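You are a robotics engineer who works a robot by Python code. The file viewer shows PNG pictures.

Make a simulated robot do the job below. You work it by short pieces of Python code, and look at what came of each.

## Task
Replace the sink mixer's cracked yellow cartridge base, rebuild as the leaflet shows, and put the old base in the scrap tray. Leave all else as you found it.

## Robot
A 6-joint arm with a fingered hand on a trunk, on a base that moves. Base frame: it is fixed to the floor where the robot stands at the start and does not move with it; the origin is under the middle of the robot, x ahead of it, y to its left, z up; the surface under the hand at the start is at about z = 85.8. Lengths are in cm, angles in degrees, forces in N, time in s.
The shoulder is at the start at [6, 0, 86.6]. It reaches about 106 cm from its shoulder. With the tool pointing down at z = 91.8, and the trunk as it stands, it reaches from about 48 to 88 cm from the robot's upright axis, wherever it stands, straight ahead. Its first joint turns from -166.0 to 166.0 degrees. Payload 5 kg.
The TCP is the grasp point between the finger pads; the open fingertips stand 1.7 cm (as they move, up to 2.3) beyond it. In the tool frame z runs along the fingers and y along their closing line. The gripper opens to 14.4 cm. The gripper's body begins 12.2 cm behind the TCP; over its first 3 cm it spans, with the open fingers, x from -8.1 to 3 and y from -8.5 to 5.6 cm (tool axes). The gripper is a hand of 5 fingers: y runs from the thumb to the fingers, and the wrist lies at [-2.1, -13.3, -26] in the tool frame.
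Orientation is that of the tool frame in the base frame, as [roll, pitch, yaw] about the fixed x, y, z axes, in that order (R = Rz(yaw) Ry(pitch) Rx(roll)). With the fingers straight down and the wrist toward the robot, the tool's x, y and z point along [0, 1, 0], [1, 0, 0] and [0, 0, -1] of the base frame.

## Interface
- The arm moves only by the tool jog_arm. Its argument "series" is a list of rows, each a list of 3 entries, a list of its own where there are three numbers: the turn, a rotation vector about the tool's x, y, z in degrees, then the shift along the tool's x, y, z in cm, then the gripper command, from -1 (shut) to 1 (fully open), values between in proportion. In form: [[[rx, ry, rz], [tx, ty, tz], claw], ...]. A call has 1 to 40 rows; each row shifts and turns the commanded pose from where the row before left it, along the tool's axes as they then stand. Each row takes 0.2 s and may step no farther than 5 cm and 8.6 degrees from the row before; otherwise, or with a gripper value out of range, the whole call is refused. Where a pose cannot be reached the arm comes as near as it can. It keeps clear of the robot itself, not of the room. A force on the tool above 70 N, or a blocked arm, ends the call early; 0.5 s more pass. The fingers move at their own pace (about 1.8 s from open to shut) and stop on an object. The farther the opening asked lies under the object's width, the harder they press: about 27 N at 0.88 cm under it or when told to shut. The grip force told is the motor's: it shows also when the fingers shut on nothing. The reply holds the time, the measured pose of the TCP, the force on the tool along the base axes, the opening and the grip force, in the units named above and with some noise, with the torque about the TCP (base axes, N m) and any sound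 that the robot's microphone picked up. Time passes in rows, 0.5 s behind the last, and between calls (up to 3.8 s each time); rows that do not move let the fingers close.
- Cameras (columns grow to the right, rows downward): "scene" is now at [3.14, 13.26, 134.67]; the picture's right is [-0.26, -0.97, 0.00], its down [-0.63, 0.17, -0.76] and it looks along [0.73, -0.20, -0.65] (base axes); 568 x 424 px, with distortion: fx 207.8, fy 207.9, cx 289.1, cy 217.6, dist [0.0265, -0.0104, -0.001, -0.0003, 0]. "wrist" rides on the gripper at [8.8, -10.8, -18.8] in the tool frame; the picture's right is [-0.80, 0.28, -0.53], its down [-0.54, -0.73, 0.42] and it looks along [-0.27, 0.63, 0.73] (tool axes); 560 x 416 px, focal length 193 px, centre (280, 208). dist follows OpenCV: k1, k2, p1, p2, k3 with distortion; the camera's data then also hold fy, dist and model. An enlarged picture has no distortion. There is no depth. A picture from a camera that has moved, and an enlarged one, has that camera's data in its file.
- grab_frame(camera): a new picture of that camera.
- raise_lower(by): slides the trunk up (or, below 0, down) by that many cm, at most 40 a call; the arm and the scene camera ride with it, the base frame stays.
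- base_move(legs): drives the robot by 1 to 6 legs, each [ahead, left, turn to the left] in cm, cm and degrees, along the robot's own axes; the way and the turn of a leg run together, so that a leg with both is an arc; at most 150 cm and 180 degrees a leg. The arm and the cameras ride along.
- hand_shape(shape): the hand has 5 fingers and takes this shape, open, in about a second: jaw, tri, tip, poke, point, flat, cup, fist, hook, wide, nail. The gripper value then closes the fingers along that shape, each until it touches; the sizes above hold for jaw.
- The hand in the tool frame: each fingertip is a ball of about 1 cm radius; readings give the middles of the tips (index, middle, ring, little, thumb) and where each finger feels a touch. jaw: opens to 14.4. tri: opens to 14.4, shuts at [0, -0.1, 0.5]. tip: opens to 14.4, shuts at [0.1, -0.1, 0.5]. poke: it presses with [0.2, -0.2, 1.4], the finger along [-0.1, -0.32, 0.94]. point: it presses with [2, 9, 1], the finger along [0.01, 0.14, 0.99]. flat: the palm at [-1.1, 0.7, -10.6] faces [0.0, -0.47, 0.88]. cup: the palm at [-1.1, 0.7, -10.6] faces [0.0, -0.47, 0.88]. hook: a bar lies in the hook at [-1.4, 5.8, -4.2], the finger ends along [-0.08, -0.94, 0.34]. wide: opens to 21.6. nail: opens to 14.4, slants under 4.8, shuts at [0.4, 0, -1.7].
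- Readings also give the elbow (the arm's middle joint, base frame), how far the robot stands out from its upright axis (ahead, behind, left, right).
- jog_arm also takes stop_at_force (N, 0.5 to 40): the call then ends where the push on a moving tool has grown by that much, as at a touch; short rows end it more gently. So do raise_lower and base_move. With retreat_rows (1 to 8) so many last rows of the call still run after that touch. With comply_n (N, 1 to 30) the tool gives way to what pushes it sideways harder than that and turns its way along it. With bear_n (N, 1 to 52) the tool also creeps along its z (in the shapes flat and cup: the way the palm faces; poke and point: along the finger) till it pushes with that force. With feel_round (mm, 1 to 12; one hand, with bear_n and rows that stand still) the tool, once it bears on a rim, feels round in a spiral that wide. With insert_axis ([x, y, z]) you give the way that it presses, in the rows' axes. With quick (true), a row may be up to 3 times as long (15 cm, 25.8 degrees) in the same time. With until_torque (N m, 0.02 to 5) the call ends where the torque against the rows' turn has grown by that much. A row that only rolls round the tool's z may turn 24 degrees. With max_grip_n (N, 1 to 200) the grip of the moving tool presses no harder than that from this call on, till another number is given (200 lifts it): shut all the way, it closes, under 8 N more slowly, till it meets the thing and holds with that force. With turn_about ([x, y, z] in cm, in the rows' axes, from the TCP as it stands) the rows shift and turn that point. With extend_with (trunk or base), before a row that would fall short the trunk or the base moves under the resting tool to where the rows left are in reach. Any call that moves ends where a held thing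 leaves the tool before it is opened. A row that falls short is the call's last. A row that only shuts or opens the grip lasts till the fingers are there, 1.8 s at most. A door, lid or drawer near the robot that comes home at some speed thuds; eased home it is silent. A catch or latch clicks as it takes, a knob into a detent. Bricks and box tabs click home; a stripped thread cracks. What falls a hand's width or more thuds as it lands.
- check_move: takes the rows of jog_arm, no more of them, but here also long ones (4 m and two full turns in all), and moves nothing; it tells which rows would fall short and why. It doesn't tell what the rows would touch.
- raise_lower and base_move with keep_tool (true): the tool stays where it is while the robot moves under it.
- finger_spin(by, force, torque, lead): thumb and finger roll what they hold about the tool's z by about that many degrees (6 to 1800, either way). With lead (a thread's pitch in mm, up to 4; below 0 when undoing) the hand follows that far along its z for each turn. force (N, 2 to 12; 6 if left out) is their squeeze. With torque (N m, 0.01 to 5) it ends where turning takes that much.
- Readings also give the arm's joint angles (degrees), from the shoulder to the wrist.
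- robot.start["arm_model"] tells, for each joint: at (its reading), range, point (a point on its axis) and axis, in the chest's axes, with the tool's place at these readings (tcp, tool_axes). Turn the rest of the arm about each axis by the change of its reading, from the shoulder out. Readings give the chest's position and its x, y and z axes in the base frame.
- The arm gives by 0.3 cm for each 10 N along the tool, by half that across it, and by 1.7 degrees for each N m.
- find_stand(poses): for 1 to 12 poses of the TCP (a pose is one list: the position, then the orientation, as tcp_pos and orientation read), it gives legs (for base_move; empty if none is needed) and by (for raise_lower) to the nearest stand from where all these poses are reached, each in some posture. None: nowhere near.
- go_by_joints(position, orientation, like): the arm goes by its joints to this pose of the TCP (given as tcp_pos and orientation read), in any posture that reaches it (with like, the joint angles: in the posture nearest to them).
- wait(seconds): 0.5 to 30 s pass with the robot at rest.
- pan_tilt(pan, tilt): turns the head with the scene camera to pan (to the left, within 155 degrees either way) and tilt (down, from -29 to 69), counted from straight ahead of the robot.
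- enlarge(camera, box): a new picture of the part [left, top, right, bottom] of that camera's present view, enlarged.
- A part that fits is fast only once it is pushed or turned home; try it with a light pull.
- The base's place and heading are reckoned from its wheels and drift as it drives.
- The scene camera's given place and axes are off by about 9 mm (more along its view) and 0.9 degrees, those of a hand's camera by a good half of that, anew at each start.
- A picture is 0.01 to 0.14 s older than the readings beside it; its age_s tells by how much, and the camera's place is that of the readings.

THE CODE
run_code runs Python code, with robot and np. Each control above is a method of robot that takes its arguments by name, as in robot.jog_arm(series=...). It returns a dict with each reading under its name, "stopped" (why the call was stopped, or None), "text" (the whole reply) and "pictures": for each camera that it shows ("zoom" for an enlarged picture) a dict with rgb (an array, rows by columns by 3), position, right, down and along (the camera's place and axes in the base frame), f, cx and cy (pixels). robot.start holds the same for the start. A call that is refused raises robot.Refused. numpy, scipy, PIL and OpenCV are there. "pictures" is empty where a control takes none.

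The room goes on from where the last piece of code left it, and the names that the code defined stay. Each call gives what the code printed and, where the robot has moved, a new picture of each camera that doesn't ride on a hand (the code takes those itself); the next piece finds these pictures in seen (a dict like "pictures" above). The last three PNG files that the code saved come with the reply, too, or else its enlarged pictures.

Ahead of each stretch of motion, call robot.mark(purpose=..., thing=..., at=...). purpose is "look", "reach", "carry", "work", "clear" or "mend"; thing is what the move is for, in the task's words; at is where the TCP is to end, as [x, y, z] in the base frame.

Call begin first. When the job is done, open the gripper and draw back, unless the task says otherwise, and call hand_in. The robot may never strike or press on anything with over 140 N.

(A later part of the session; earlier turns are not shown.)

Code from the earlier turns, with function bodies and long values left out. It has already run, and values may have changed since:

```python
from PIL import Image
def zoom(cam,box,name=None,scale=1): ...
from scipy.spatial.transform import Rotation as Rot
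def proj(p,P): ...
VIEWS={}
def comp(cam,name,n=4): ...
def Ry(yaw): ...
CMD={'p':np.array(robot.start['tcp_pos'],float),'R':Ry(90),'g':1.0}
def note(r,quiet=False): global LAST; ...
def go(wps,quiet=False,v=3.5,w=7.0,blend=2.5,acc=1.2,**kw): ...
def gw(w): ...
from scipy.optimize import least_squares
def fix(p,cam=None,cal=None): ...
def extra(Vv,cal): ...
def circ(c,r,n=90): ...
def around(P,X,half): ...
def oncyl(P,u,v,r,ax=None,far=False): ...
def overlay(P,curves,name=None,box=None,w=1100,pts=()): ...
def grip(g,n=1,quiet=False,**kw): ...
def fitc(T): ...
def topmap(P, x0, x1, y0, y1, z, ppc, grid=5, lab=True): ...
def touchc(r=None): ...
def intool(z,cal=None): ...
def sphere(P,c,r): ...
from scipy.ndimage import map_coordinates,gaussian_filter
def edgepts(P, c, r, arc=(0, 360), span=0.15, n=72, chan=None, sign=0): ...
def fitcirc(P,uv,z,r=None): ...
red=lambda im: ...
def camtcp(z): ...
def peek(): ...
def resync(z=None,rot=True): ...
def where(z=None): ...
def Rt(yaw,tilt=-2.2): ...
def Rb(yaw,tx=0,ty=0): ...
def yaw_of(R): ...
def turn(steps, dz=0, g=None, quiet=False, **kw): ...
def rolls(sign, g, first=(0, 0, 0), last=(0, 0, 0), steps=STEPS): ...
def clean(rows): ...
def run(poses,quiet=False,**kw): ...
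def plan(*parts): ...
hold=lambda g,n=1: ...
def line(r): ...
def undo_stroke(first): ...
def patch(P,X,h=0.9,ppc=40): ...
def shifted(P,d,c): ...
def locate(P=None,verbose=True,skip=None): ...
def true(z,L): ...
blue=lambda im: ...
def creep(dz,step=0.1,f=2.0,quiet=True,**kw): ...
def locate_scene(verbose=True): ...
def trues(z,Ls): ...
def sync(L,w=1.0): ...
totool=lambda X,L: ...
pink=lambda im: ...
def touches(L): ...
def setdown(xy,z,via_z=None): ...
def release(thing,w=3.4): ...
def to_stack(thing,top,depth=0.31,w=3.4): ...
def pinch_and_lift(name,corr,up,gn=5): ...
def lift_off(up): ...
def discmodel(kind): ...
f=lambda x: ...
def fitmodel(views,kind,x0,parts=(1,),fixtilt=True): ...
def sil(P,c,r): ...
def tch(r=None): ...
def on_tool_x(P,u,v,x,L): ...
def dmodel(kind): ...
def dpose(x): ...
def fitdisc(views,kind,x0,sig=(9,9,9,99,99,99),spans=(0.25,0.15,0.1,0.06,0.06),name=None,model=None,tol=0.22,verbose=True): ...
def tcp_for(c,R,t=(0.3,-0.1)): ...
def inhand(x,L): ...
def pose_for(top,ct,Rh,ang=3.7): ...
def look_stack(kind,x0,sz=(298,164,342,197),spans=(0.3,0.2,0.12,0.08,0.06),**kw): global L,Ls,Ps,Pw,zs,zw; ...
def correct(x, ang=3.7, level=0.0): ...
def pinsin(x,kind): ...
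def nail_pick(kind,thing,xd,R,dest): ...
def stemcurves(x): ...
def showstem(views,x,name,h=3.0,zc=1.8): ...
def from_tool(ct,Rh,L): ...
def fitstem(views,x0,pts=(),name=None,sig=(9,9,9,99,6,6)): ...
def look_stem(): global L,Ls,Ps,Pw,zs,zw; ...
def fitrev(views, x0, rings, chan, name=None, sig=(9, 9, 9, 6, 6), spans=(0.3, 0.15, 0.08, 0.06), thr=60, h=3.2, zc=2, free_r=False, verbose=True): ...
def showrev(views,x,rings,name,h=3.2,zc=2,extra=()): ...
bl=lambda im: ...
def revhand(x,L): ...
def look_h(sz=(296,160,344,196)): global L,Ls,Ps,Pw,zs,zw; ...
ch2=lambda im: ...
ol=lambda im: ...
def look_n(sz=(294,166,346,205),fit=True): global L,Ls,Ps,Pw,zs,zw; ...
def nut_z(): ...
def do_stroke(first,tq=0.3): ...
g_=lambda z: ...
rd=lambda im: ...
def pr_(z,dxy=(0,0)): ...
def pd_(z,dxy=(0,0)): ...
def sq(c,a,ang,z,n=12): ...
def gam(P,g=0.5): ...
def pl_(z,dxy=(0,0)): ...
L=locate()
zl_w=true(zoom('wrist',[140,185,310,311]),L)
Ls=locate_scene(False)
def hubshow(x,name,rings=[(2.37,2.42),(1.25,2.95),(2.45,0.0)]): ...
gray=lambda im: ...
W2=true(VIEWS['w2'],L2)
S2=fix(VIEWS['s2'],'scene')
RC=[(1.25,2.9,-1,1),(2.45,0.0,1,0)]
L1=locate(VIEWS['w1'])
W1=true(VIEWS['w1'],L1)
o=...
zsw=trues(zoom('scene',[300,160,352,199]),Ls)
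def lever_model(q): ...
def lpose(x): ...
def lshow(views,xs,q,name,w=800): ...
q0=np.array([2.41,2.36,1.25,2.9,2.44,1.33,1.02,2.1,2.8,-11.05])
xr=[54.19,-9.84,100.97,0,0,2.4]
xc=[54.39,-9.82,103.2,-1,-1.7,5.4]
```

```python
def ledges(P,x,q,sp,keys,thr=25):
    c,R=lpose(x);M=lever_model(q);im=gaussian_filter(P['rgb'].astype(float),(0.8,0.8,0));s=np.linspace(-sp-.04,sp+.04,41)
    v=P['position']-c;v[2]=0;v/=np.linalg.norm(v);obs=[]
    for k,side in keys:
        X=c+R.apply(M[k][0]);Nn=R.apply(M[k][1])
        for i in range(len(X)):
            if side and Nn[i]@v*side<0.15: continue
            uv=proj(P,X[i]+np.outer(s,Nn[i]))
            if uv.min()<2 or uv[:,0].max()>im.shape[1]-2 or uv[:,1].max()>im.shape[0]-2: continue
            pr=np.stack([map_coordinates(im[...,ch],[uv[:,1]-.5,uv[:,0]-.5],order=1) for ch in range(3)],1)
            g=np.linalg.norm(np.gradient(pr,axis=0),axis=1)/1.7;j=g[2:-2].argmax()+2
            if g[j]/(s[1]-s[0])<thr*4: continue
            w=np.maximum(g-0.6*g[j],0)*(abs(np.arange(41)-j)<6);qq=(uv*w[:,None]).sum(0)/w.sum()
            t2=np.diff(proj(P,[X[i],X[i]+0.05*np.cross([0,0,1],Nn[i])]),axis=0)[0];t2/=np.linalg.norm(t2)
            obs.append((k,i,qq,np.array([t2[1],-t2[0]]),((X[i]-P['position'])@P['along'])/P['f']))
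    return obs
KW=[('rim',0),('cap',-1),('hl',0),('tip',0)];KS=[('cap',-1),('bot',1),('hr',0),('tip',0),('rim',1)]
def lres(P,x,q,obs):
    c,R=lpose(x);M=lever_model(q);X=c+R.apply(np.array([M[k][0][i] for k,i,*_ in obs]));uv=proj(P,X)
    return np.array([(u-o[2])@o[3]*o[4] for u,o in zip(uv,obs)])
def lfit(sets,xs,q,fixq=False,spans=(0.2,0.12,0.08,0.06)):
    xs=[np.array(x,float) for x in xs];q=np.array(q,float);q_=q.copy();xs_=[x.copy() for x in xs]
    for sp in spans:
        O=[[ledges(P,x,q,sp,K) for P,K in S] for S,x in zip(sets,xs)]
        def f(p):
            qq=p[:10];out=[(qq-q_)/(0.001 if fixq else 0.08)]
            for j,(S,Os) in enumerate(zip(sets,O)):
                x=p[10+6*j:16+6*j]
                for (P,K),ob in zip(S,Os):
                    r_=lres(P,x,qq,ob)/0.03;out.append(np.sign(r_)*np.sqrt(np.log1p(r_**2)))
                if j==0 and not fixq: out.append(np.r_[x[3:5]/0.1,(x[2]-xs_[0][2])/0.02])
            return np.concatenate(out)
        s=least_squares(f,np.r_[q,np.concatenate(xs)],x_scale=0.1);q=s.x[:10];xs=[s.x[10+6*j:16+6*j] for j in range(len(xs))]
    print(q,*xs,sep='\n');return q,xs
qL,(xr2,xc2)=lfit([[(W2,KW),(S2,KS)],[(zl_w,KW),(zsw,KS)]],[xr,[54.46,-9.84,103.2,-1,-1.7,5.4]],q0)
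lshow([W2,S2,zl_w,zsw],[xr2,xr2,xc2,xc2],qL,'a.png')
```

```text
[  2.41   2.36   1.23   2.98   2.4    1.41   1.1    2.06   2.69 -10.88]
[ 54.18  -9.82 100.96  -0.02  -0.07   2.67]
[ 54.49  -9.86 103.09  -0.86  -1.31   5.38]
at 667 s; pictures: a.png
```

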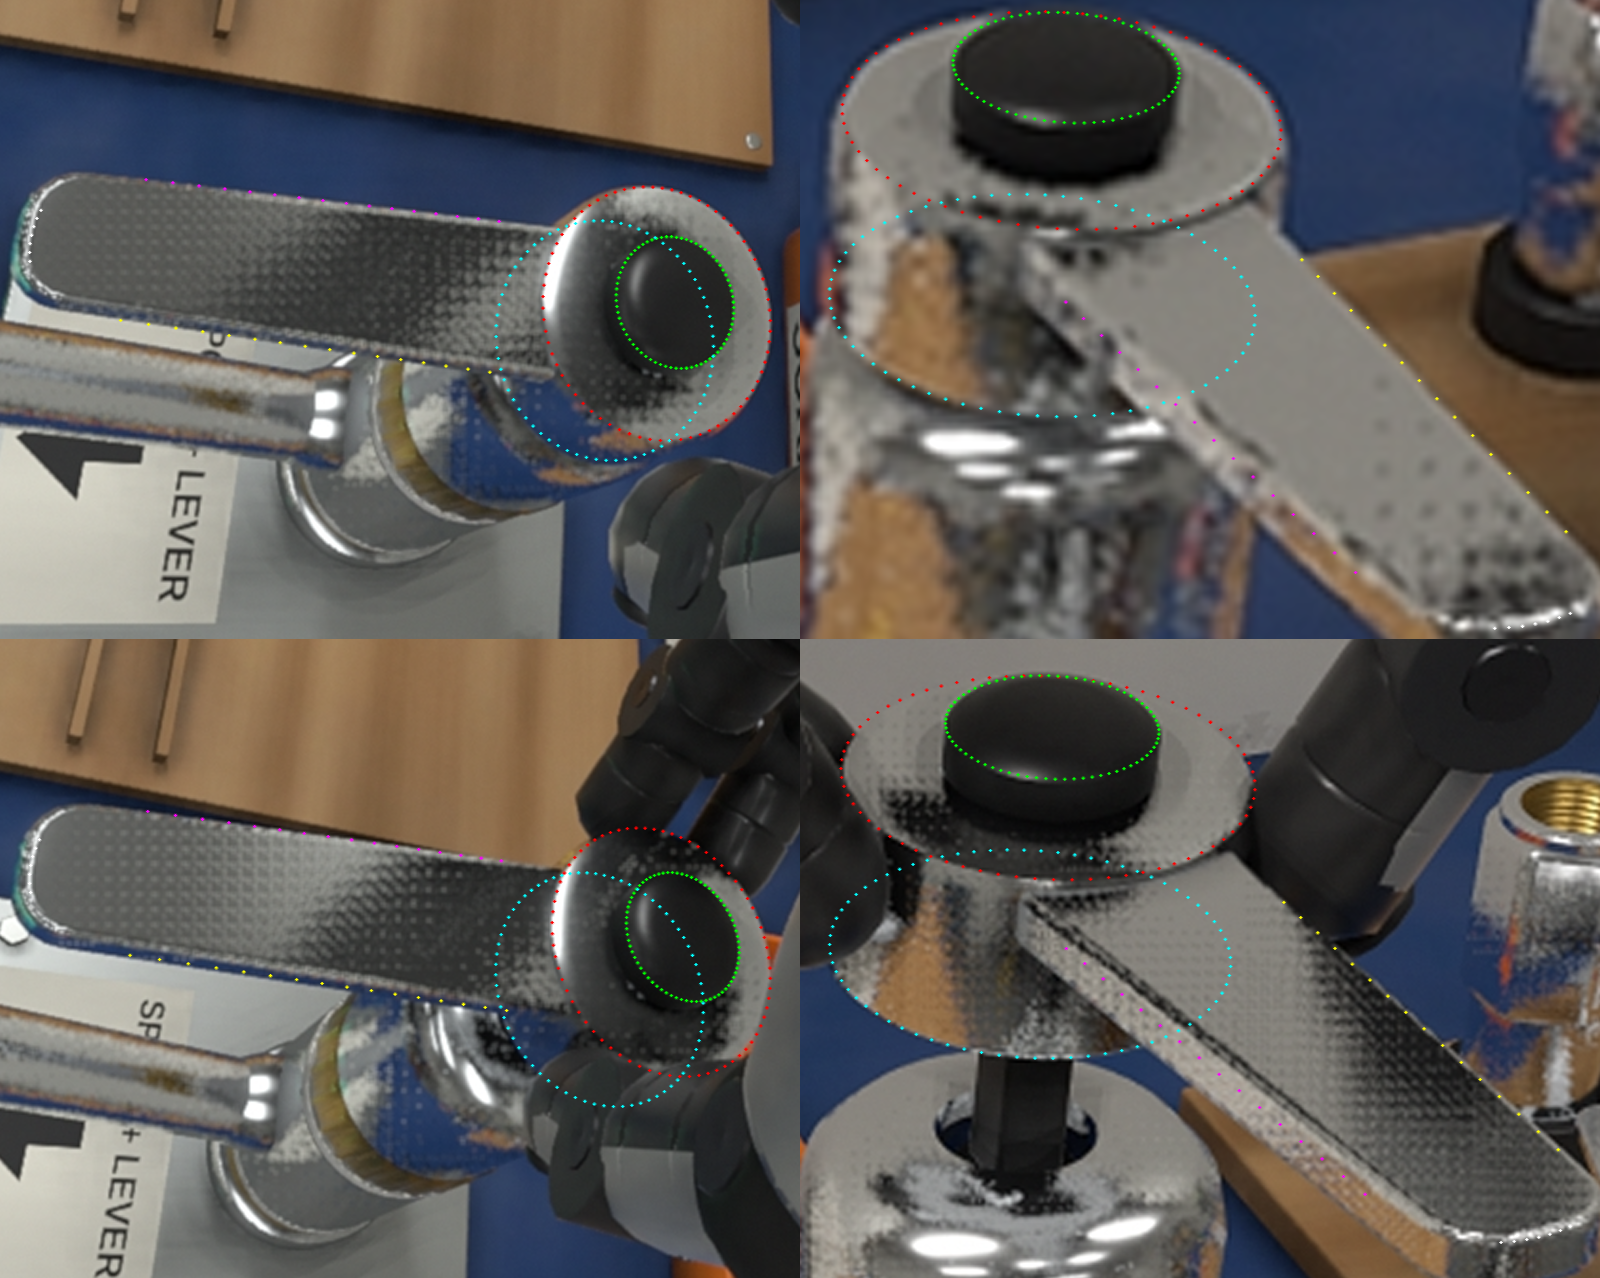

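```python
def lever_move(xc,tgt,yaw=2.9,w=1.0):
    c,R=lpose(xc);dR=Rot.from_euler('z',yaw,degrees=True)*R.inv();dR=Rot.from_rotvec(dR.as_rotvec()*w)
    pn=np.array(tgt)+dR.apply(L['p']-c)
    return CMD['p']+(pn-L['p']),dR*CMD['R']
pn,RL3=lever_move(xc2,(54.25,-9.84,102.8));print(pn-CMD['p'])
r=go([(pn,RL3)],quiet=True,v=1.0,w=2.0,acc=0.5);line(r);tch()
def lever_look(x0,name='a.png'):
    global L,Ls,zl_w,zsw
    L=locate();print(L['p'],CMD['p'])
    zl_w=true(zoom('wrist',[140,185,310,311]),L);Ls=locate_scene(False);zsw=trues(zoom('scene',[300,162,352,201]),Ls)
    _,(x,)=lfit([[(zl_w,KW),(zsw,KS)]],[x0],qL,fixq=True)
    lshow([zl_w,zsw],[x,x],qL,name);return x
xc3=lever_look([54.25,-9.84,102.8,0,0,2.9])
```

```text
[-0.19  0.01 -0.28]
667.9 [53.98, -9.62, 104.81] [177.6, -1.3, 158.5] F [-0.7, 0.1, -1.8] mean None M [-0.02, -0.02, 0.02] w 4.08 24.0 None None
['fingertips: [[1.24, 2.94, 0.66], [-1.3, 3.09, 0.56], [-3.64, -0.67, -9.28], [-5.3, -0.82, -9.98], [0.07, -3.15, 0.35]]', 'touch: [[0.94, 2.15, 0.41], [-0.97, 2.42, 0.49], -, -, [-0.1, -2.43, 0.42]]']
located [ 53.94  -9.74 104.76] [177.63  -1.34 158.55] +- [0.02 0.01 0.02] reading [ 53.98  -9.62 104.81] n 740 ['FR', 'pBR', 'pFL', 'pFR', 'rF', 'rB', 'FL'] d [ 0.06 -0.06 -0.03  0.05 -0.04 -0.01]
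[ 53.94  -9.74 104.76] [ 53.99  -9.54 104.82]
[  2.41   2.36   1.23   2.98   2.4    1.41   1.1    2.06   2.69 -10.88]
[ 54.18  -9.79 102.75  -0.02  -0.1    2.24]
at 668 s; pictures: scene, a.png
```

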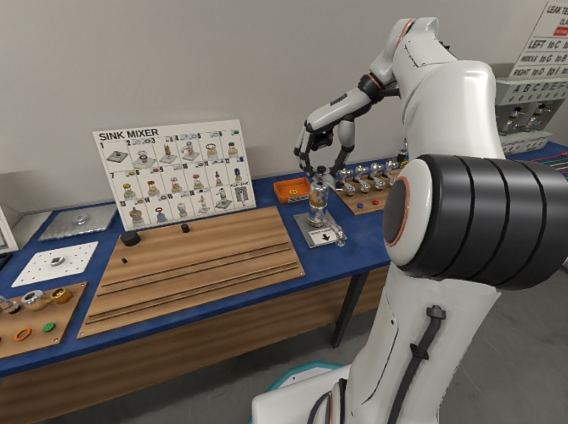

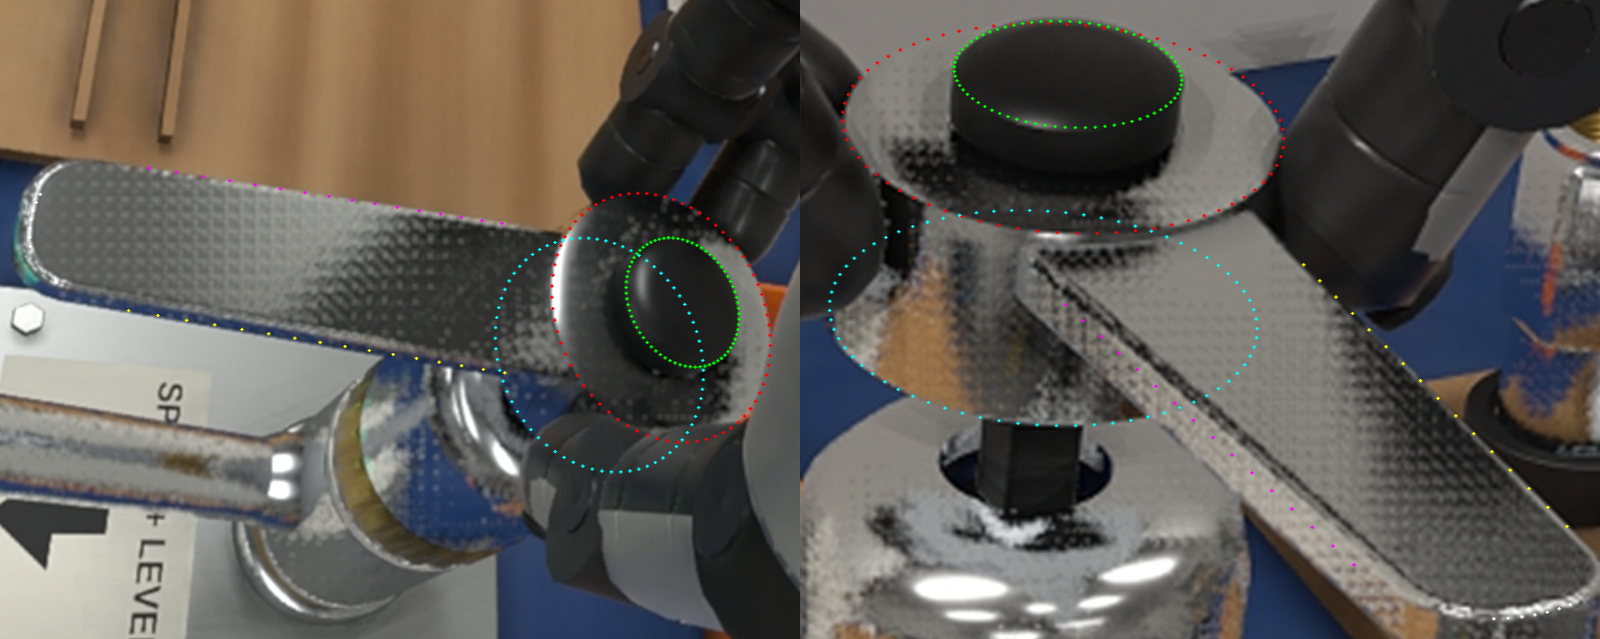

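```python
robot.mark(purpose='work',thing='lever with its cap',at=[54.0,-9.8,102.9])
RL4=Rot.from_euler('z',0.4,degrees=True)*CMD['R']
p0=CMD['p'].copy();d=np.array([0.05,-0.04,0])
ps=[(p0+d+[0,0,-0.05],RL4,-1)]+[(p0+d+[0,0,-0.05-0.17*i],RL4,-1) for i in range(1,8)]
r=run(ps,quiet=True,stop_at_force=4);line(r);tch()
xc4=lever_look([54.24,-9.84,102.75+r['tcp_pos'][2]-104.81,0,0,2.6])
```

```text
669.9 [53.94, -9.69, 103.69] [177.6, -1.3, 158.5] F [-0.2, 1.2, -1.5] mean None M [-0.03, 0.01, 0.03] w 4.09 23.8 None None
['fingertips: [[1.24, 2.94, 0.66], [-1.3, 3.09, 0.56], [-3.64, -0.67, -9.28], [-5.3, -0.82, -9.98], [0.07, -3.15, 0.35]]', 'touch: [[0.89, 2.2, 0.61], [-1.02, 2.36, 0.55], -, -, [-0.03, -2.37, 0.36]]']
located [ 53.99  -9.82 103.59] [177.61  -1.3  158.58] +- [0.01 0.01 0.02] reading [ 53.94  -9.69 103.69] n 747 ['FR', 'pBR', 'pFL', 'pFR', 'rF', 'rB', 'FL'] d [ 0.09 -0.05  0.04  0.02  0.03  0.  ]
[ 53.99  -9.82 103.59] [ 54.04  -9.58 103.58]
[  2.41   2.36   1.23   2.98   2.4    1.41   1.1    2.06   2.69 -10.88]
[ 54.23  -9.85 101.58   0.28  -0.3    1.81]
at 670 s; pictures: scene, a.png
```

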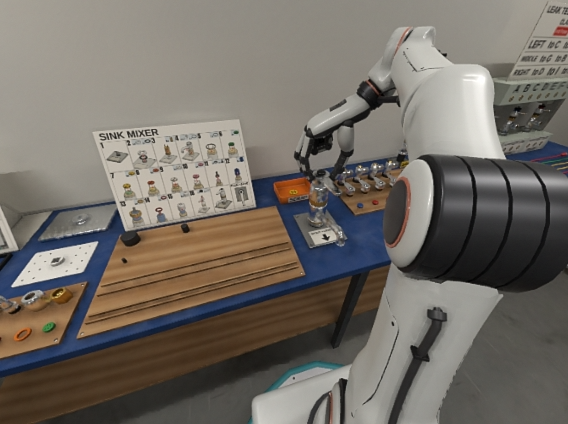

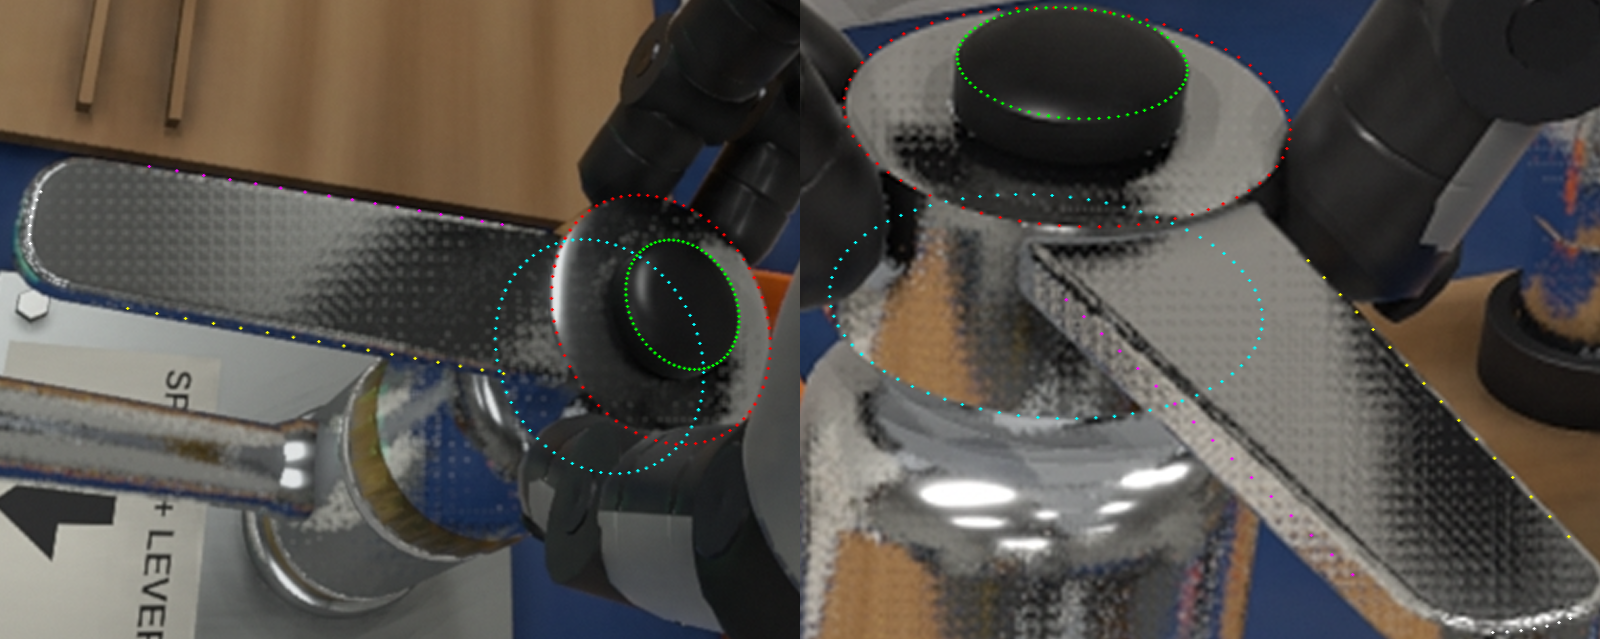

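```python
RL5=Rot.from_euler('z',0.7,degrees=True)*CMD['R']
p0=CMD['p'].copy()
ps=[(p0+[0,0,-0.13*i],RL5,-1) for i in range(1,11)]
r=run(ps,quiet=True,stop_at_force=11);line(r);tch()
xc5=lever_look([54.24,-9.84,101.0,0,0,2.4])
```

```text
STOPPED: stopped in row 10: the force on the tool changed by as much as was asked; the commanded pose now lies on the row's line, as far along as the tool got
672.4 [54.0, -9.74, 103.04] [177.7, -1.3, 159.4] F [0.1, -1.1, 0.7] mean None M [-0.03, 0.0, 0.01] w 4.08 24.1 snap stopped in row 10: the force on the tool changed by as much as was asked; the commanded pose now lies on the row's line, as far along as the tool got
['fingertips: [[1.24, 2.94, 0.66], [-1.24, 3.11, 0.63], [-3.64, -0.67, -9.28], [-5.3, -0.82, -9.98], [0.07, -3.21, 0.43]]', 'touch: [[0.99, 2.26, 0.56], [-1.1, 2.37, 0.46], -, -, [-0.01, -2.34, 0.43]]']
located [ 54.    -9.79 103.  ] [177.67  -1.3  159.4 ] +- [0.01 0.01 0.02] reading [ 54.    -9.74 103.04] n 661 ['FR', 'pBR', 'pFL', 'pFR', 'rF', 'rB', 'FL'] d [ 0.05  0.08  0.04  0.1  -0.03 -0.04]
[ 54.    -9.79 103.  ] [ 54.04  -9.58 102.28]
[  2.41   2.36   1.23   2.98   2.4    1.41   1.1    2.06   2.69 -10.88]
[ 54.21  -9.8  100.98  -0.1    0.31   1.59]
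at 672 s; pictures: scene, a.png
```

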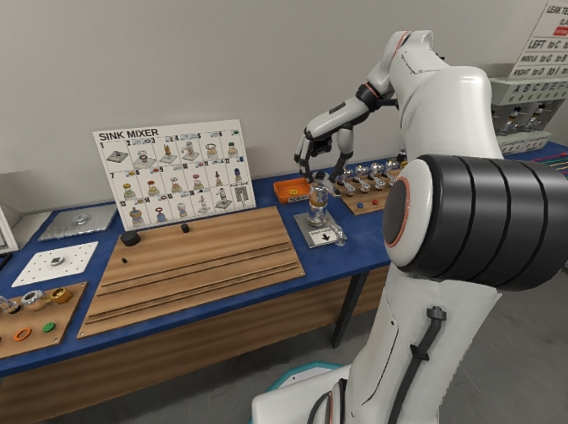

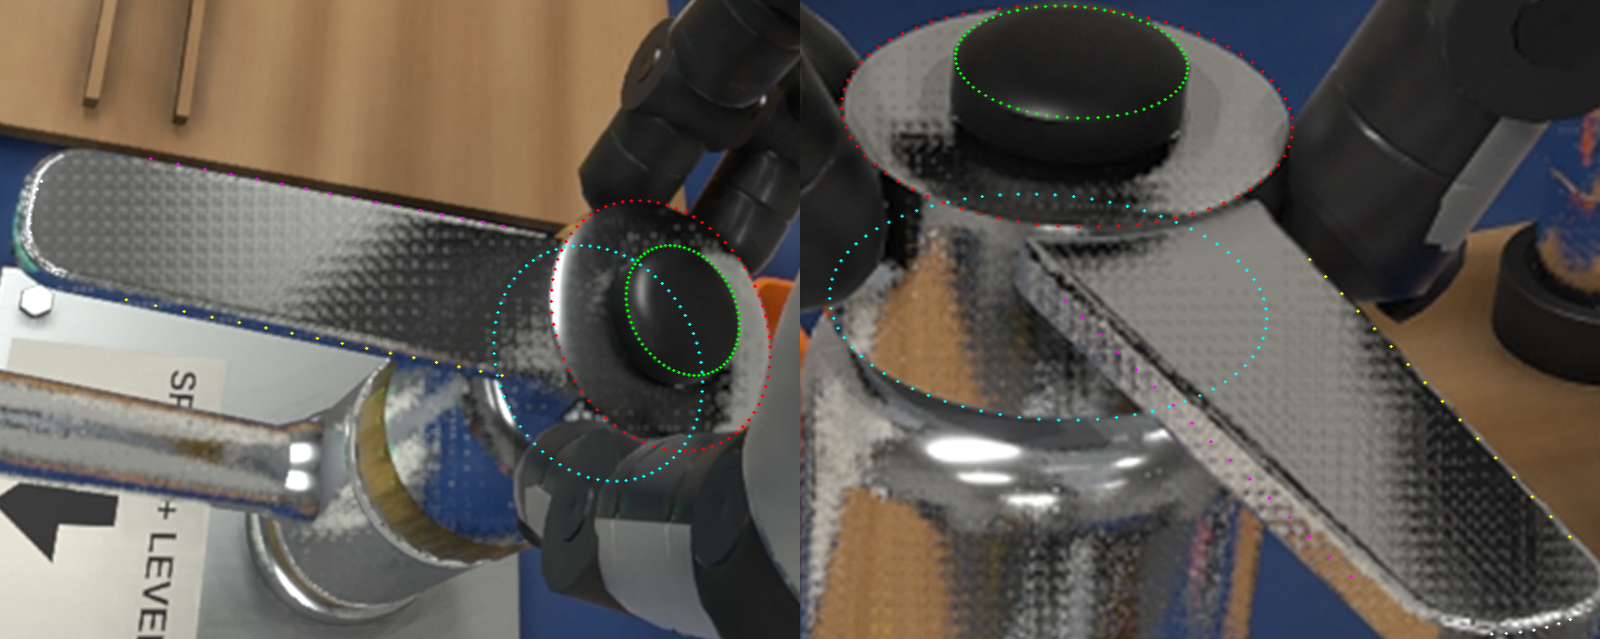

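```python
CMD['p']=L['p'].copy()
r=creep(0.28,step=0.04,f=2.5)
xc6=lever_look(xc5)
```

```text
674.0 [53.84, -9.77, 103.19] [177.6, -1.4, 159.5] F [0.2, 0.4, -2.1] mean None M [-0.01, 0.02, -0.01] w 4.11 23.7 None None
located [ 53.96  -9.84 103.13] [177.6   -1.32 159.4 ] +- [0.01 0.01 0.02] reading [ 53.84  -9.77 103.19] n 640 ['FR', 'pBR', 'pFL', 'pFR', 'rF', 'rB', 'FL'] d [ 0.03 -0.03  0.01 -0.08 -0.01  0.02]
[ 53.96  -9.84 103.13] [ 54.    -9.79 103.28]
[  2.41   2.36   1.23   2.98   2.4    1.41   1.1    2.06   2.69 -10.88]
[ 54.16  -9.89 101.12   0.06   0.67   1.88]
at 674 s; pictures: scene, a.png
```

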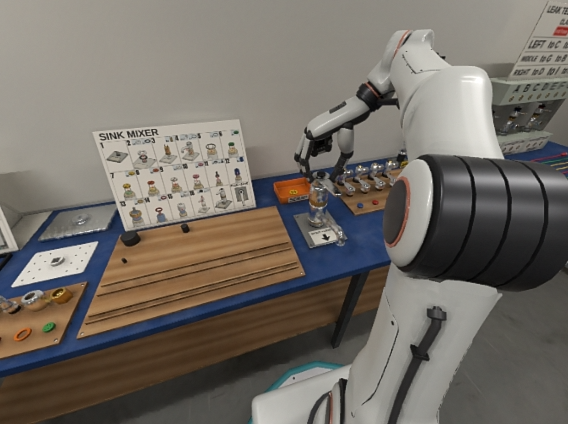

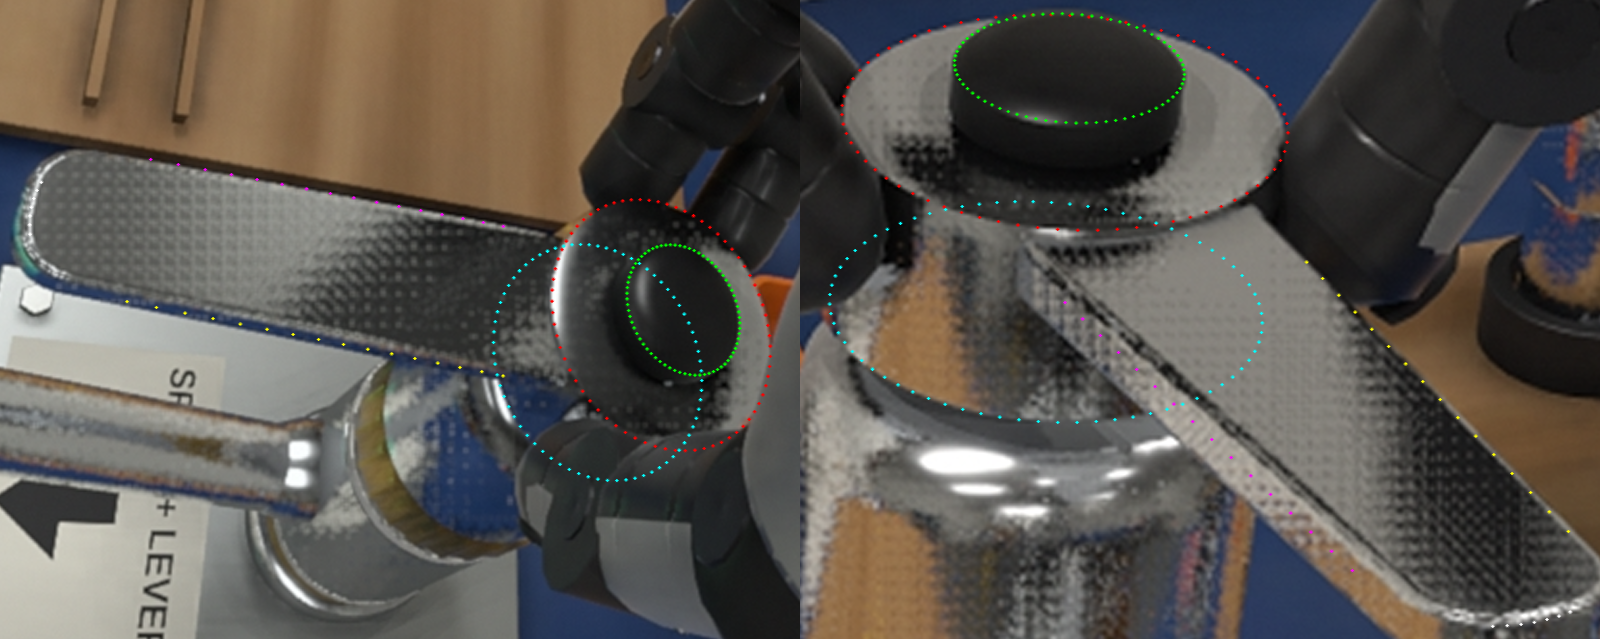

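```python
r=creep(0.24,step=0.04,f=2.5)
r=robot.wait(seconds=0.6);note(r,True);line(r)
xc7=lever_look(xc6)
```

```text
STOPPED: stopped in row 5: the force on the tool changed by as much as was asked; the commanded pose now lies on the row's line, as far along as the tool got
675.5 [53.88, -9.75, 103.22] [177.6, -1.4, 159.6] F [0.3, 0.0, -3.1] mean None M [-0.02, -0.02, 0.02] w 4.11 24.2 None stopped in row 5: the force on the tool changed by as much as was asked; the commanded pose now lies on the row's line, as far along as the tool got
676.1 [53.88, -9.75, 103.22] [177.6, -1.4, 159.6] F [0.2, -1.4, -2.0] mean [0.01, -0.14, -2.36] M [0.0, 0.01, 0.0] w 4.11 24.1 None None
located [ 54.    -9.82 103.15] [177.61  -1.34 159.41] +- [0.01 0.01 0.02] reading [ 53.88  -9.75 103.22] n 641 ['FR', 'pBR', 'pFL', 'pFR', 'rF', 'rB', 'FL'] d [ 0.04 -0.04 -0.   -0.06 -0.01  0.03]
[ 54.    -9.82 103.15] [ 54.    -9.79 103.31]
[  2.41   2.36   1.23   2.98   2.4    1.41   1.1    2.06   2.69 -10.88]
[ 54.19  -9.84 101.12   0.53   1.17   1.98]
at 676 s; pictures: scene, a.png
```

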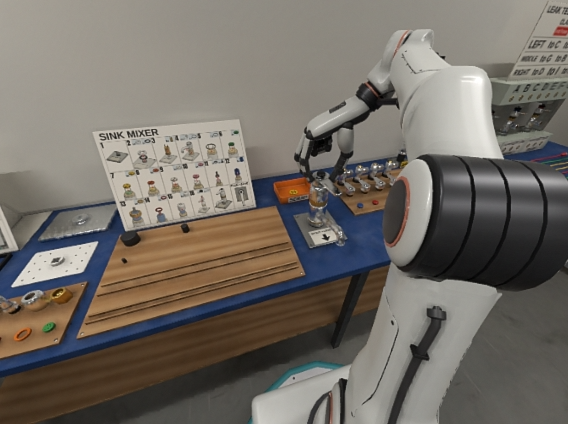

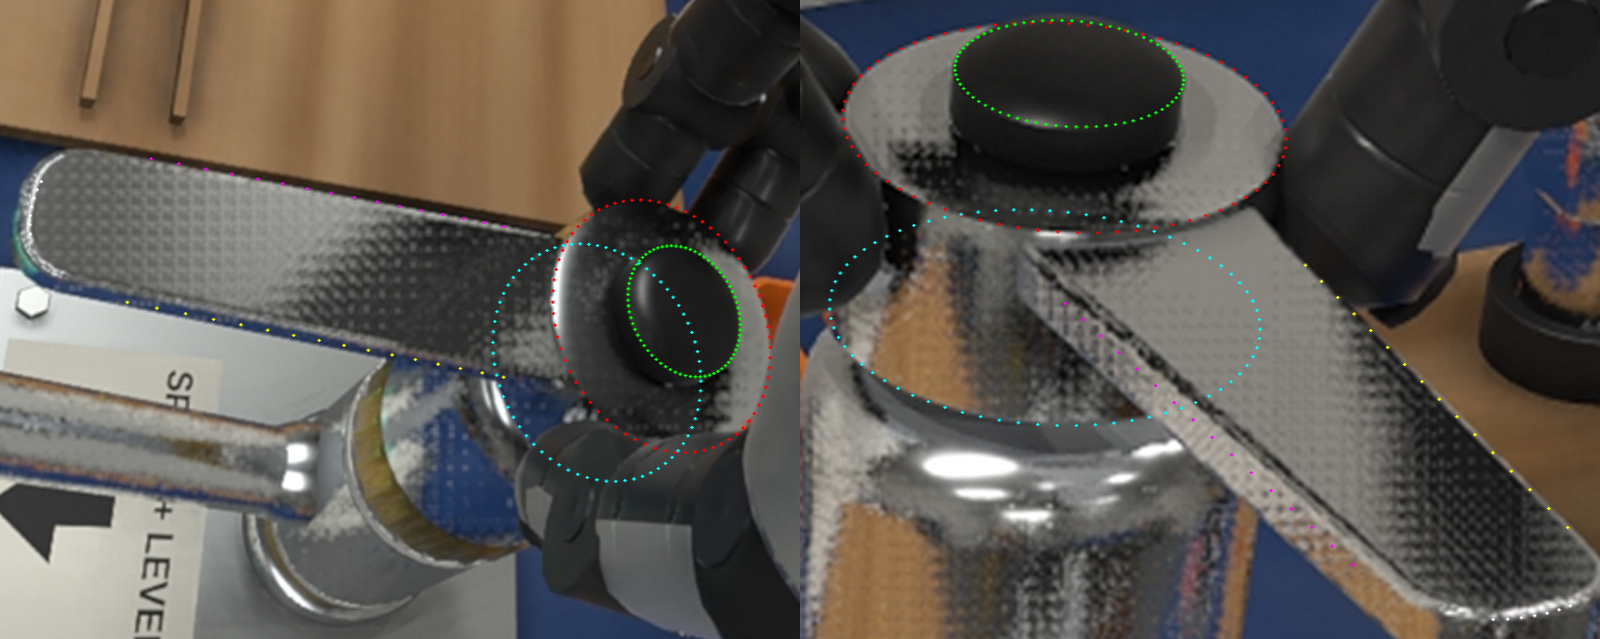

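```python
CMD['p']=L['p'].copy()
r=creep(-0.42,step=0.07,f=4.5)
robot.mark(purpose='clear',thing='lever with its cap',at=[54.0,-9.8,109.5])
r=grip(gw(6.6),quiet=True);line(r)
xc8=lever_look(xc5)
```

```text
STOPPED: stopped in row 6: the force on the tool changed by as much as was asked; the commanded pose now lies on the row's line, as far along as the tool got
678.1 [53.88, -9.77, 103.09] [177.6, -1.4, 159.6] F [-0.3, -0.1, 0.0] mean None M [-0.02, -0.01, 0.0] w 4.11 24.3 None stopped in row 6: the force on the tool changed by as much as was asked; the commanded pose now lies on the row's line, as far along as the tool got
679.8 [53.87, -9.77, 103.09] [177.6, -1.4, 159.6] F [-0.2, -0.2, 0.3] mean [0.15, 0.07, -0.04] M [0.0, -0.01, -0.02] w 6.64 0.1 None None
located [ 53.93  -9.81 103.01] [177.61  -1.36 159.4 ] +- [0.01 0.01 0.02] reading [ 53.87  -9.77 103.09] n 667 ['FR', 'pBR', 'pFL', 'pFR', 'rF', 'rB', 'FL'] d [ 0.01 -0.01 -0.1  -0.02  0.06 -0.04]
[ 53.93  -9.81 103.01] [ 54.    -9.82 103.02]
[  2.41   2.36   1.23   2.98   2.4    1.41   1.1    2.06   2.69 -10.88]
[ 54.14  -9.86 101.01  -0.52  -0.17   1.6 ]
at 680 s; pictures: scene, a.png
```

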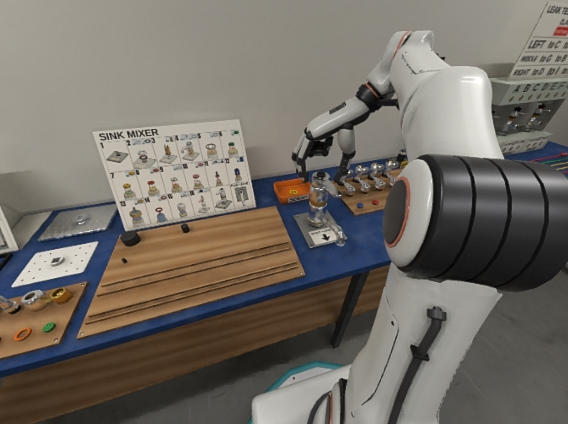

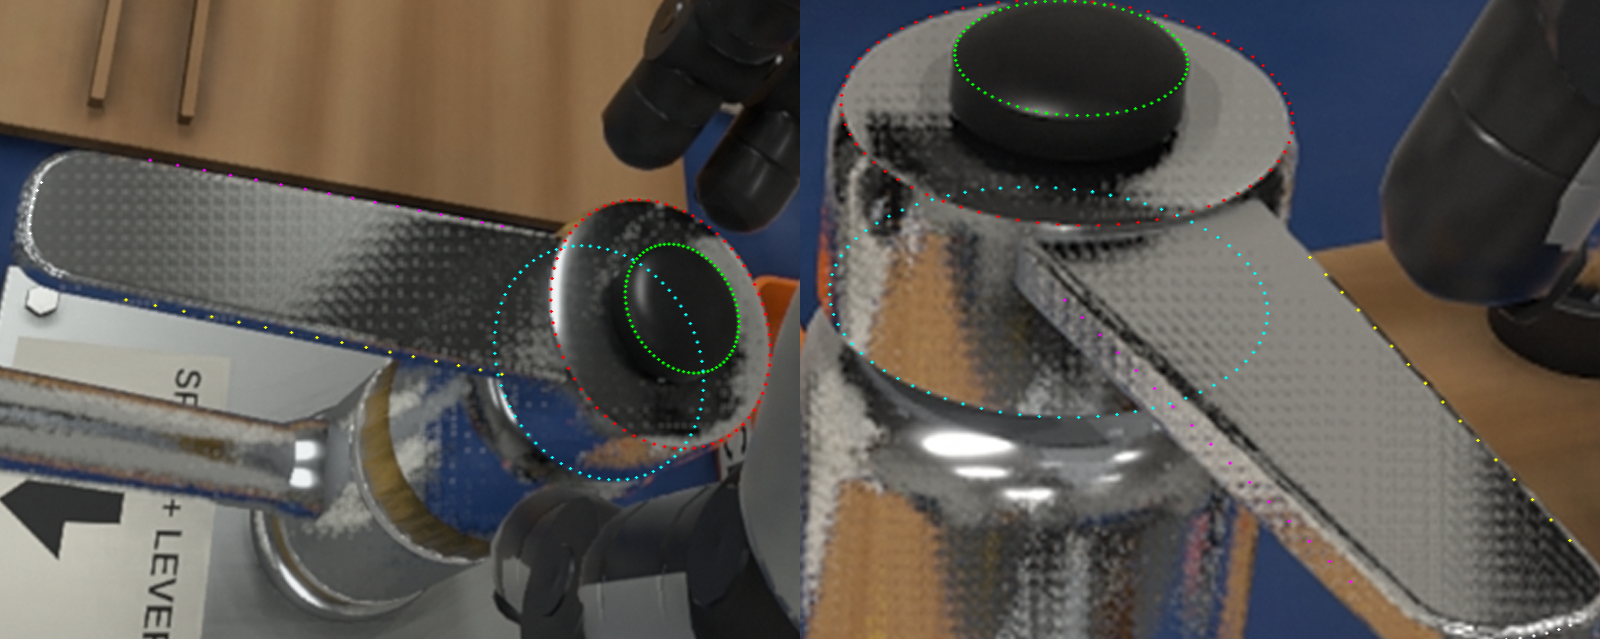

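```python
CMD['p']=L['p'].copy()
robot.mark(purpose='clear',thing='sink mixer',at=[52.0,-11.0,117.0])
r=go([((53.93,-9.81,108.5),CMD['R'],gw(8.5)),((52.0,-11.0,117.0),Ry(150),1)],quiet=True,blend=3,v=3.0);line(r)
Sx=comp('scene','send');Wx=comp('wrist','wend')
a=VIEWS['s2']['rgb'];b=Sx['rgb']
Image.fromarray(np.vstack([a[450:1300,0:1700],b[450:1300,0:1700]])).resize((1400,1400),Image.LANCZOS).save('a.png')
Image.fromarray(np.hstack([a[660:1020,1080:1440],b[660:1020,1080:1440]])).resize((1600,800),Image.LANCZOS).save('b.png')
Image.fromarray(Wx['rgb']).resize((1400,1040),Image.LANCZOS).save('c.png')
```

```text
681.9 [52.04, -11.13, 117.06] [179.7, 0.2, 149.9] F [0.4, -0.5, 0.7] mean None M [0.02, 0.01, 0.02] w 13.19 0.0 None None
at 699 s; pictures: scene, a.png, b.png, c.png
```

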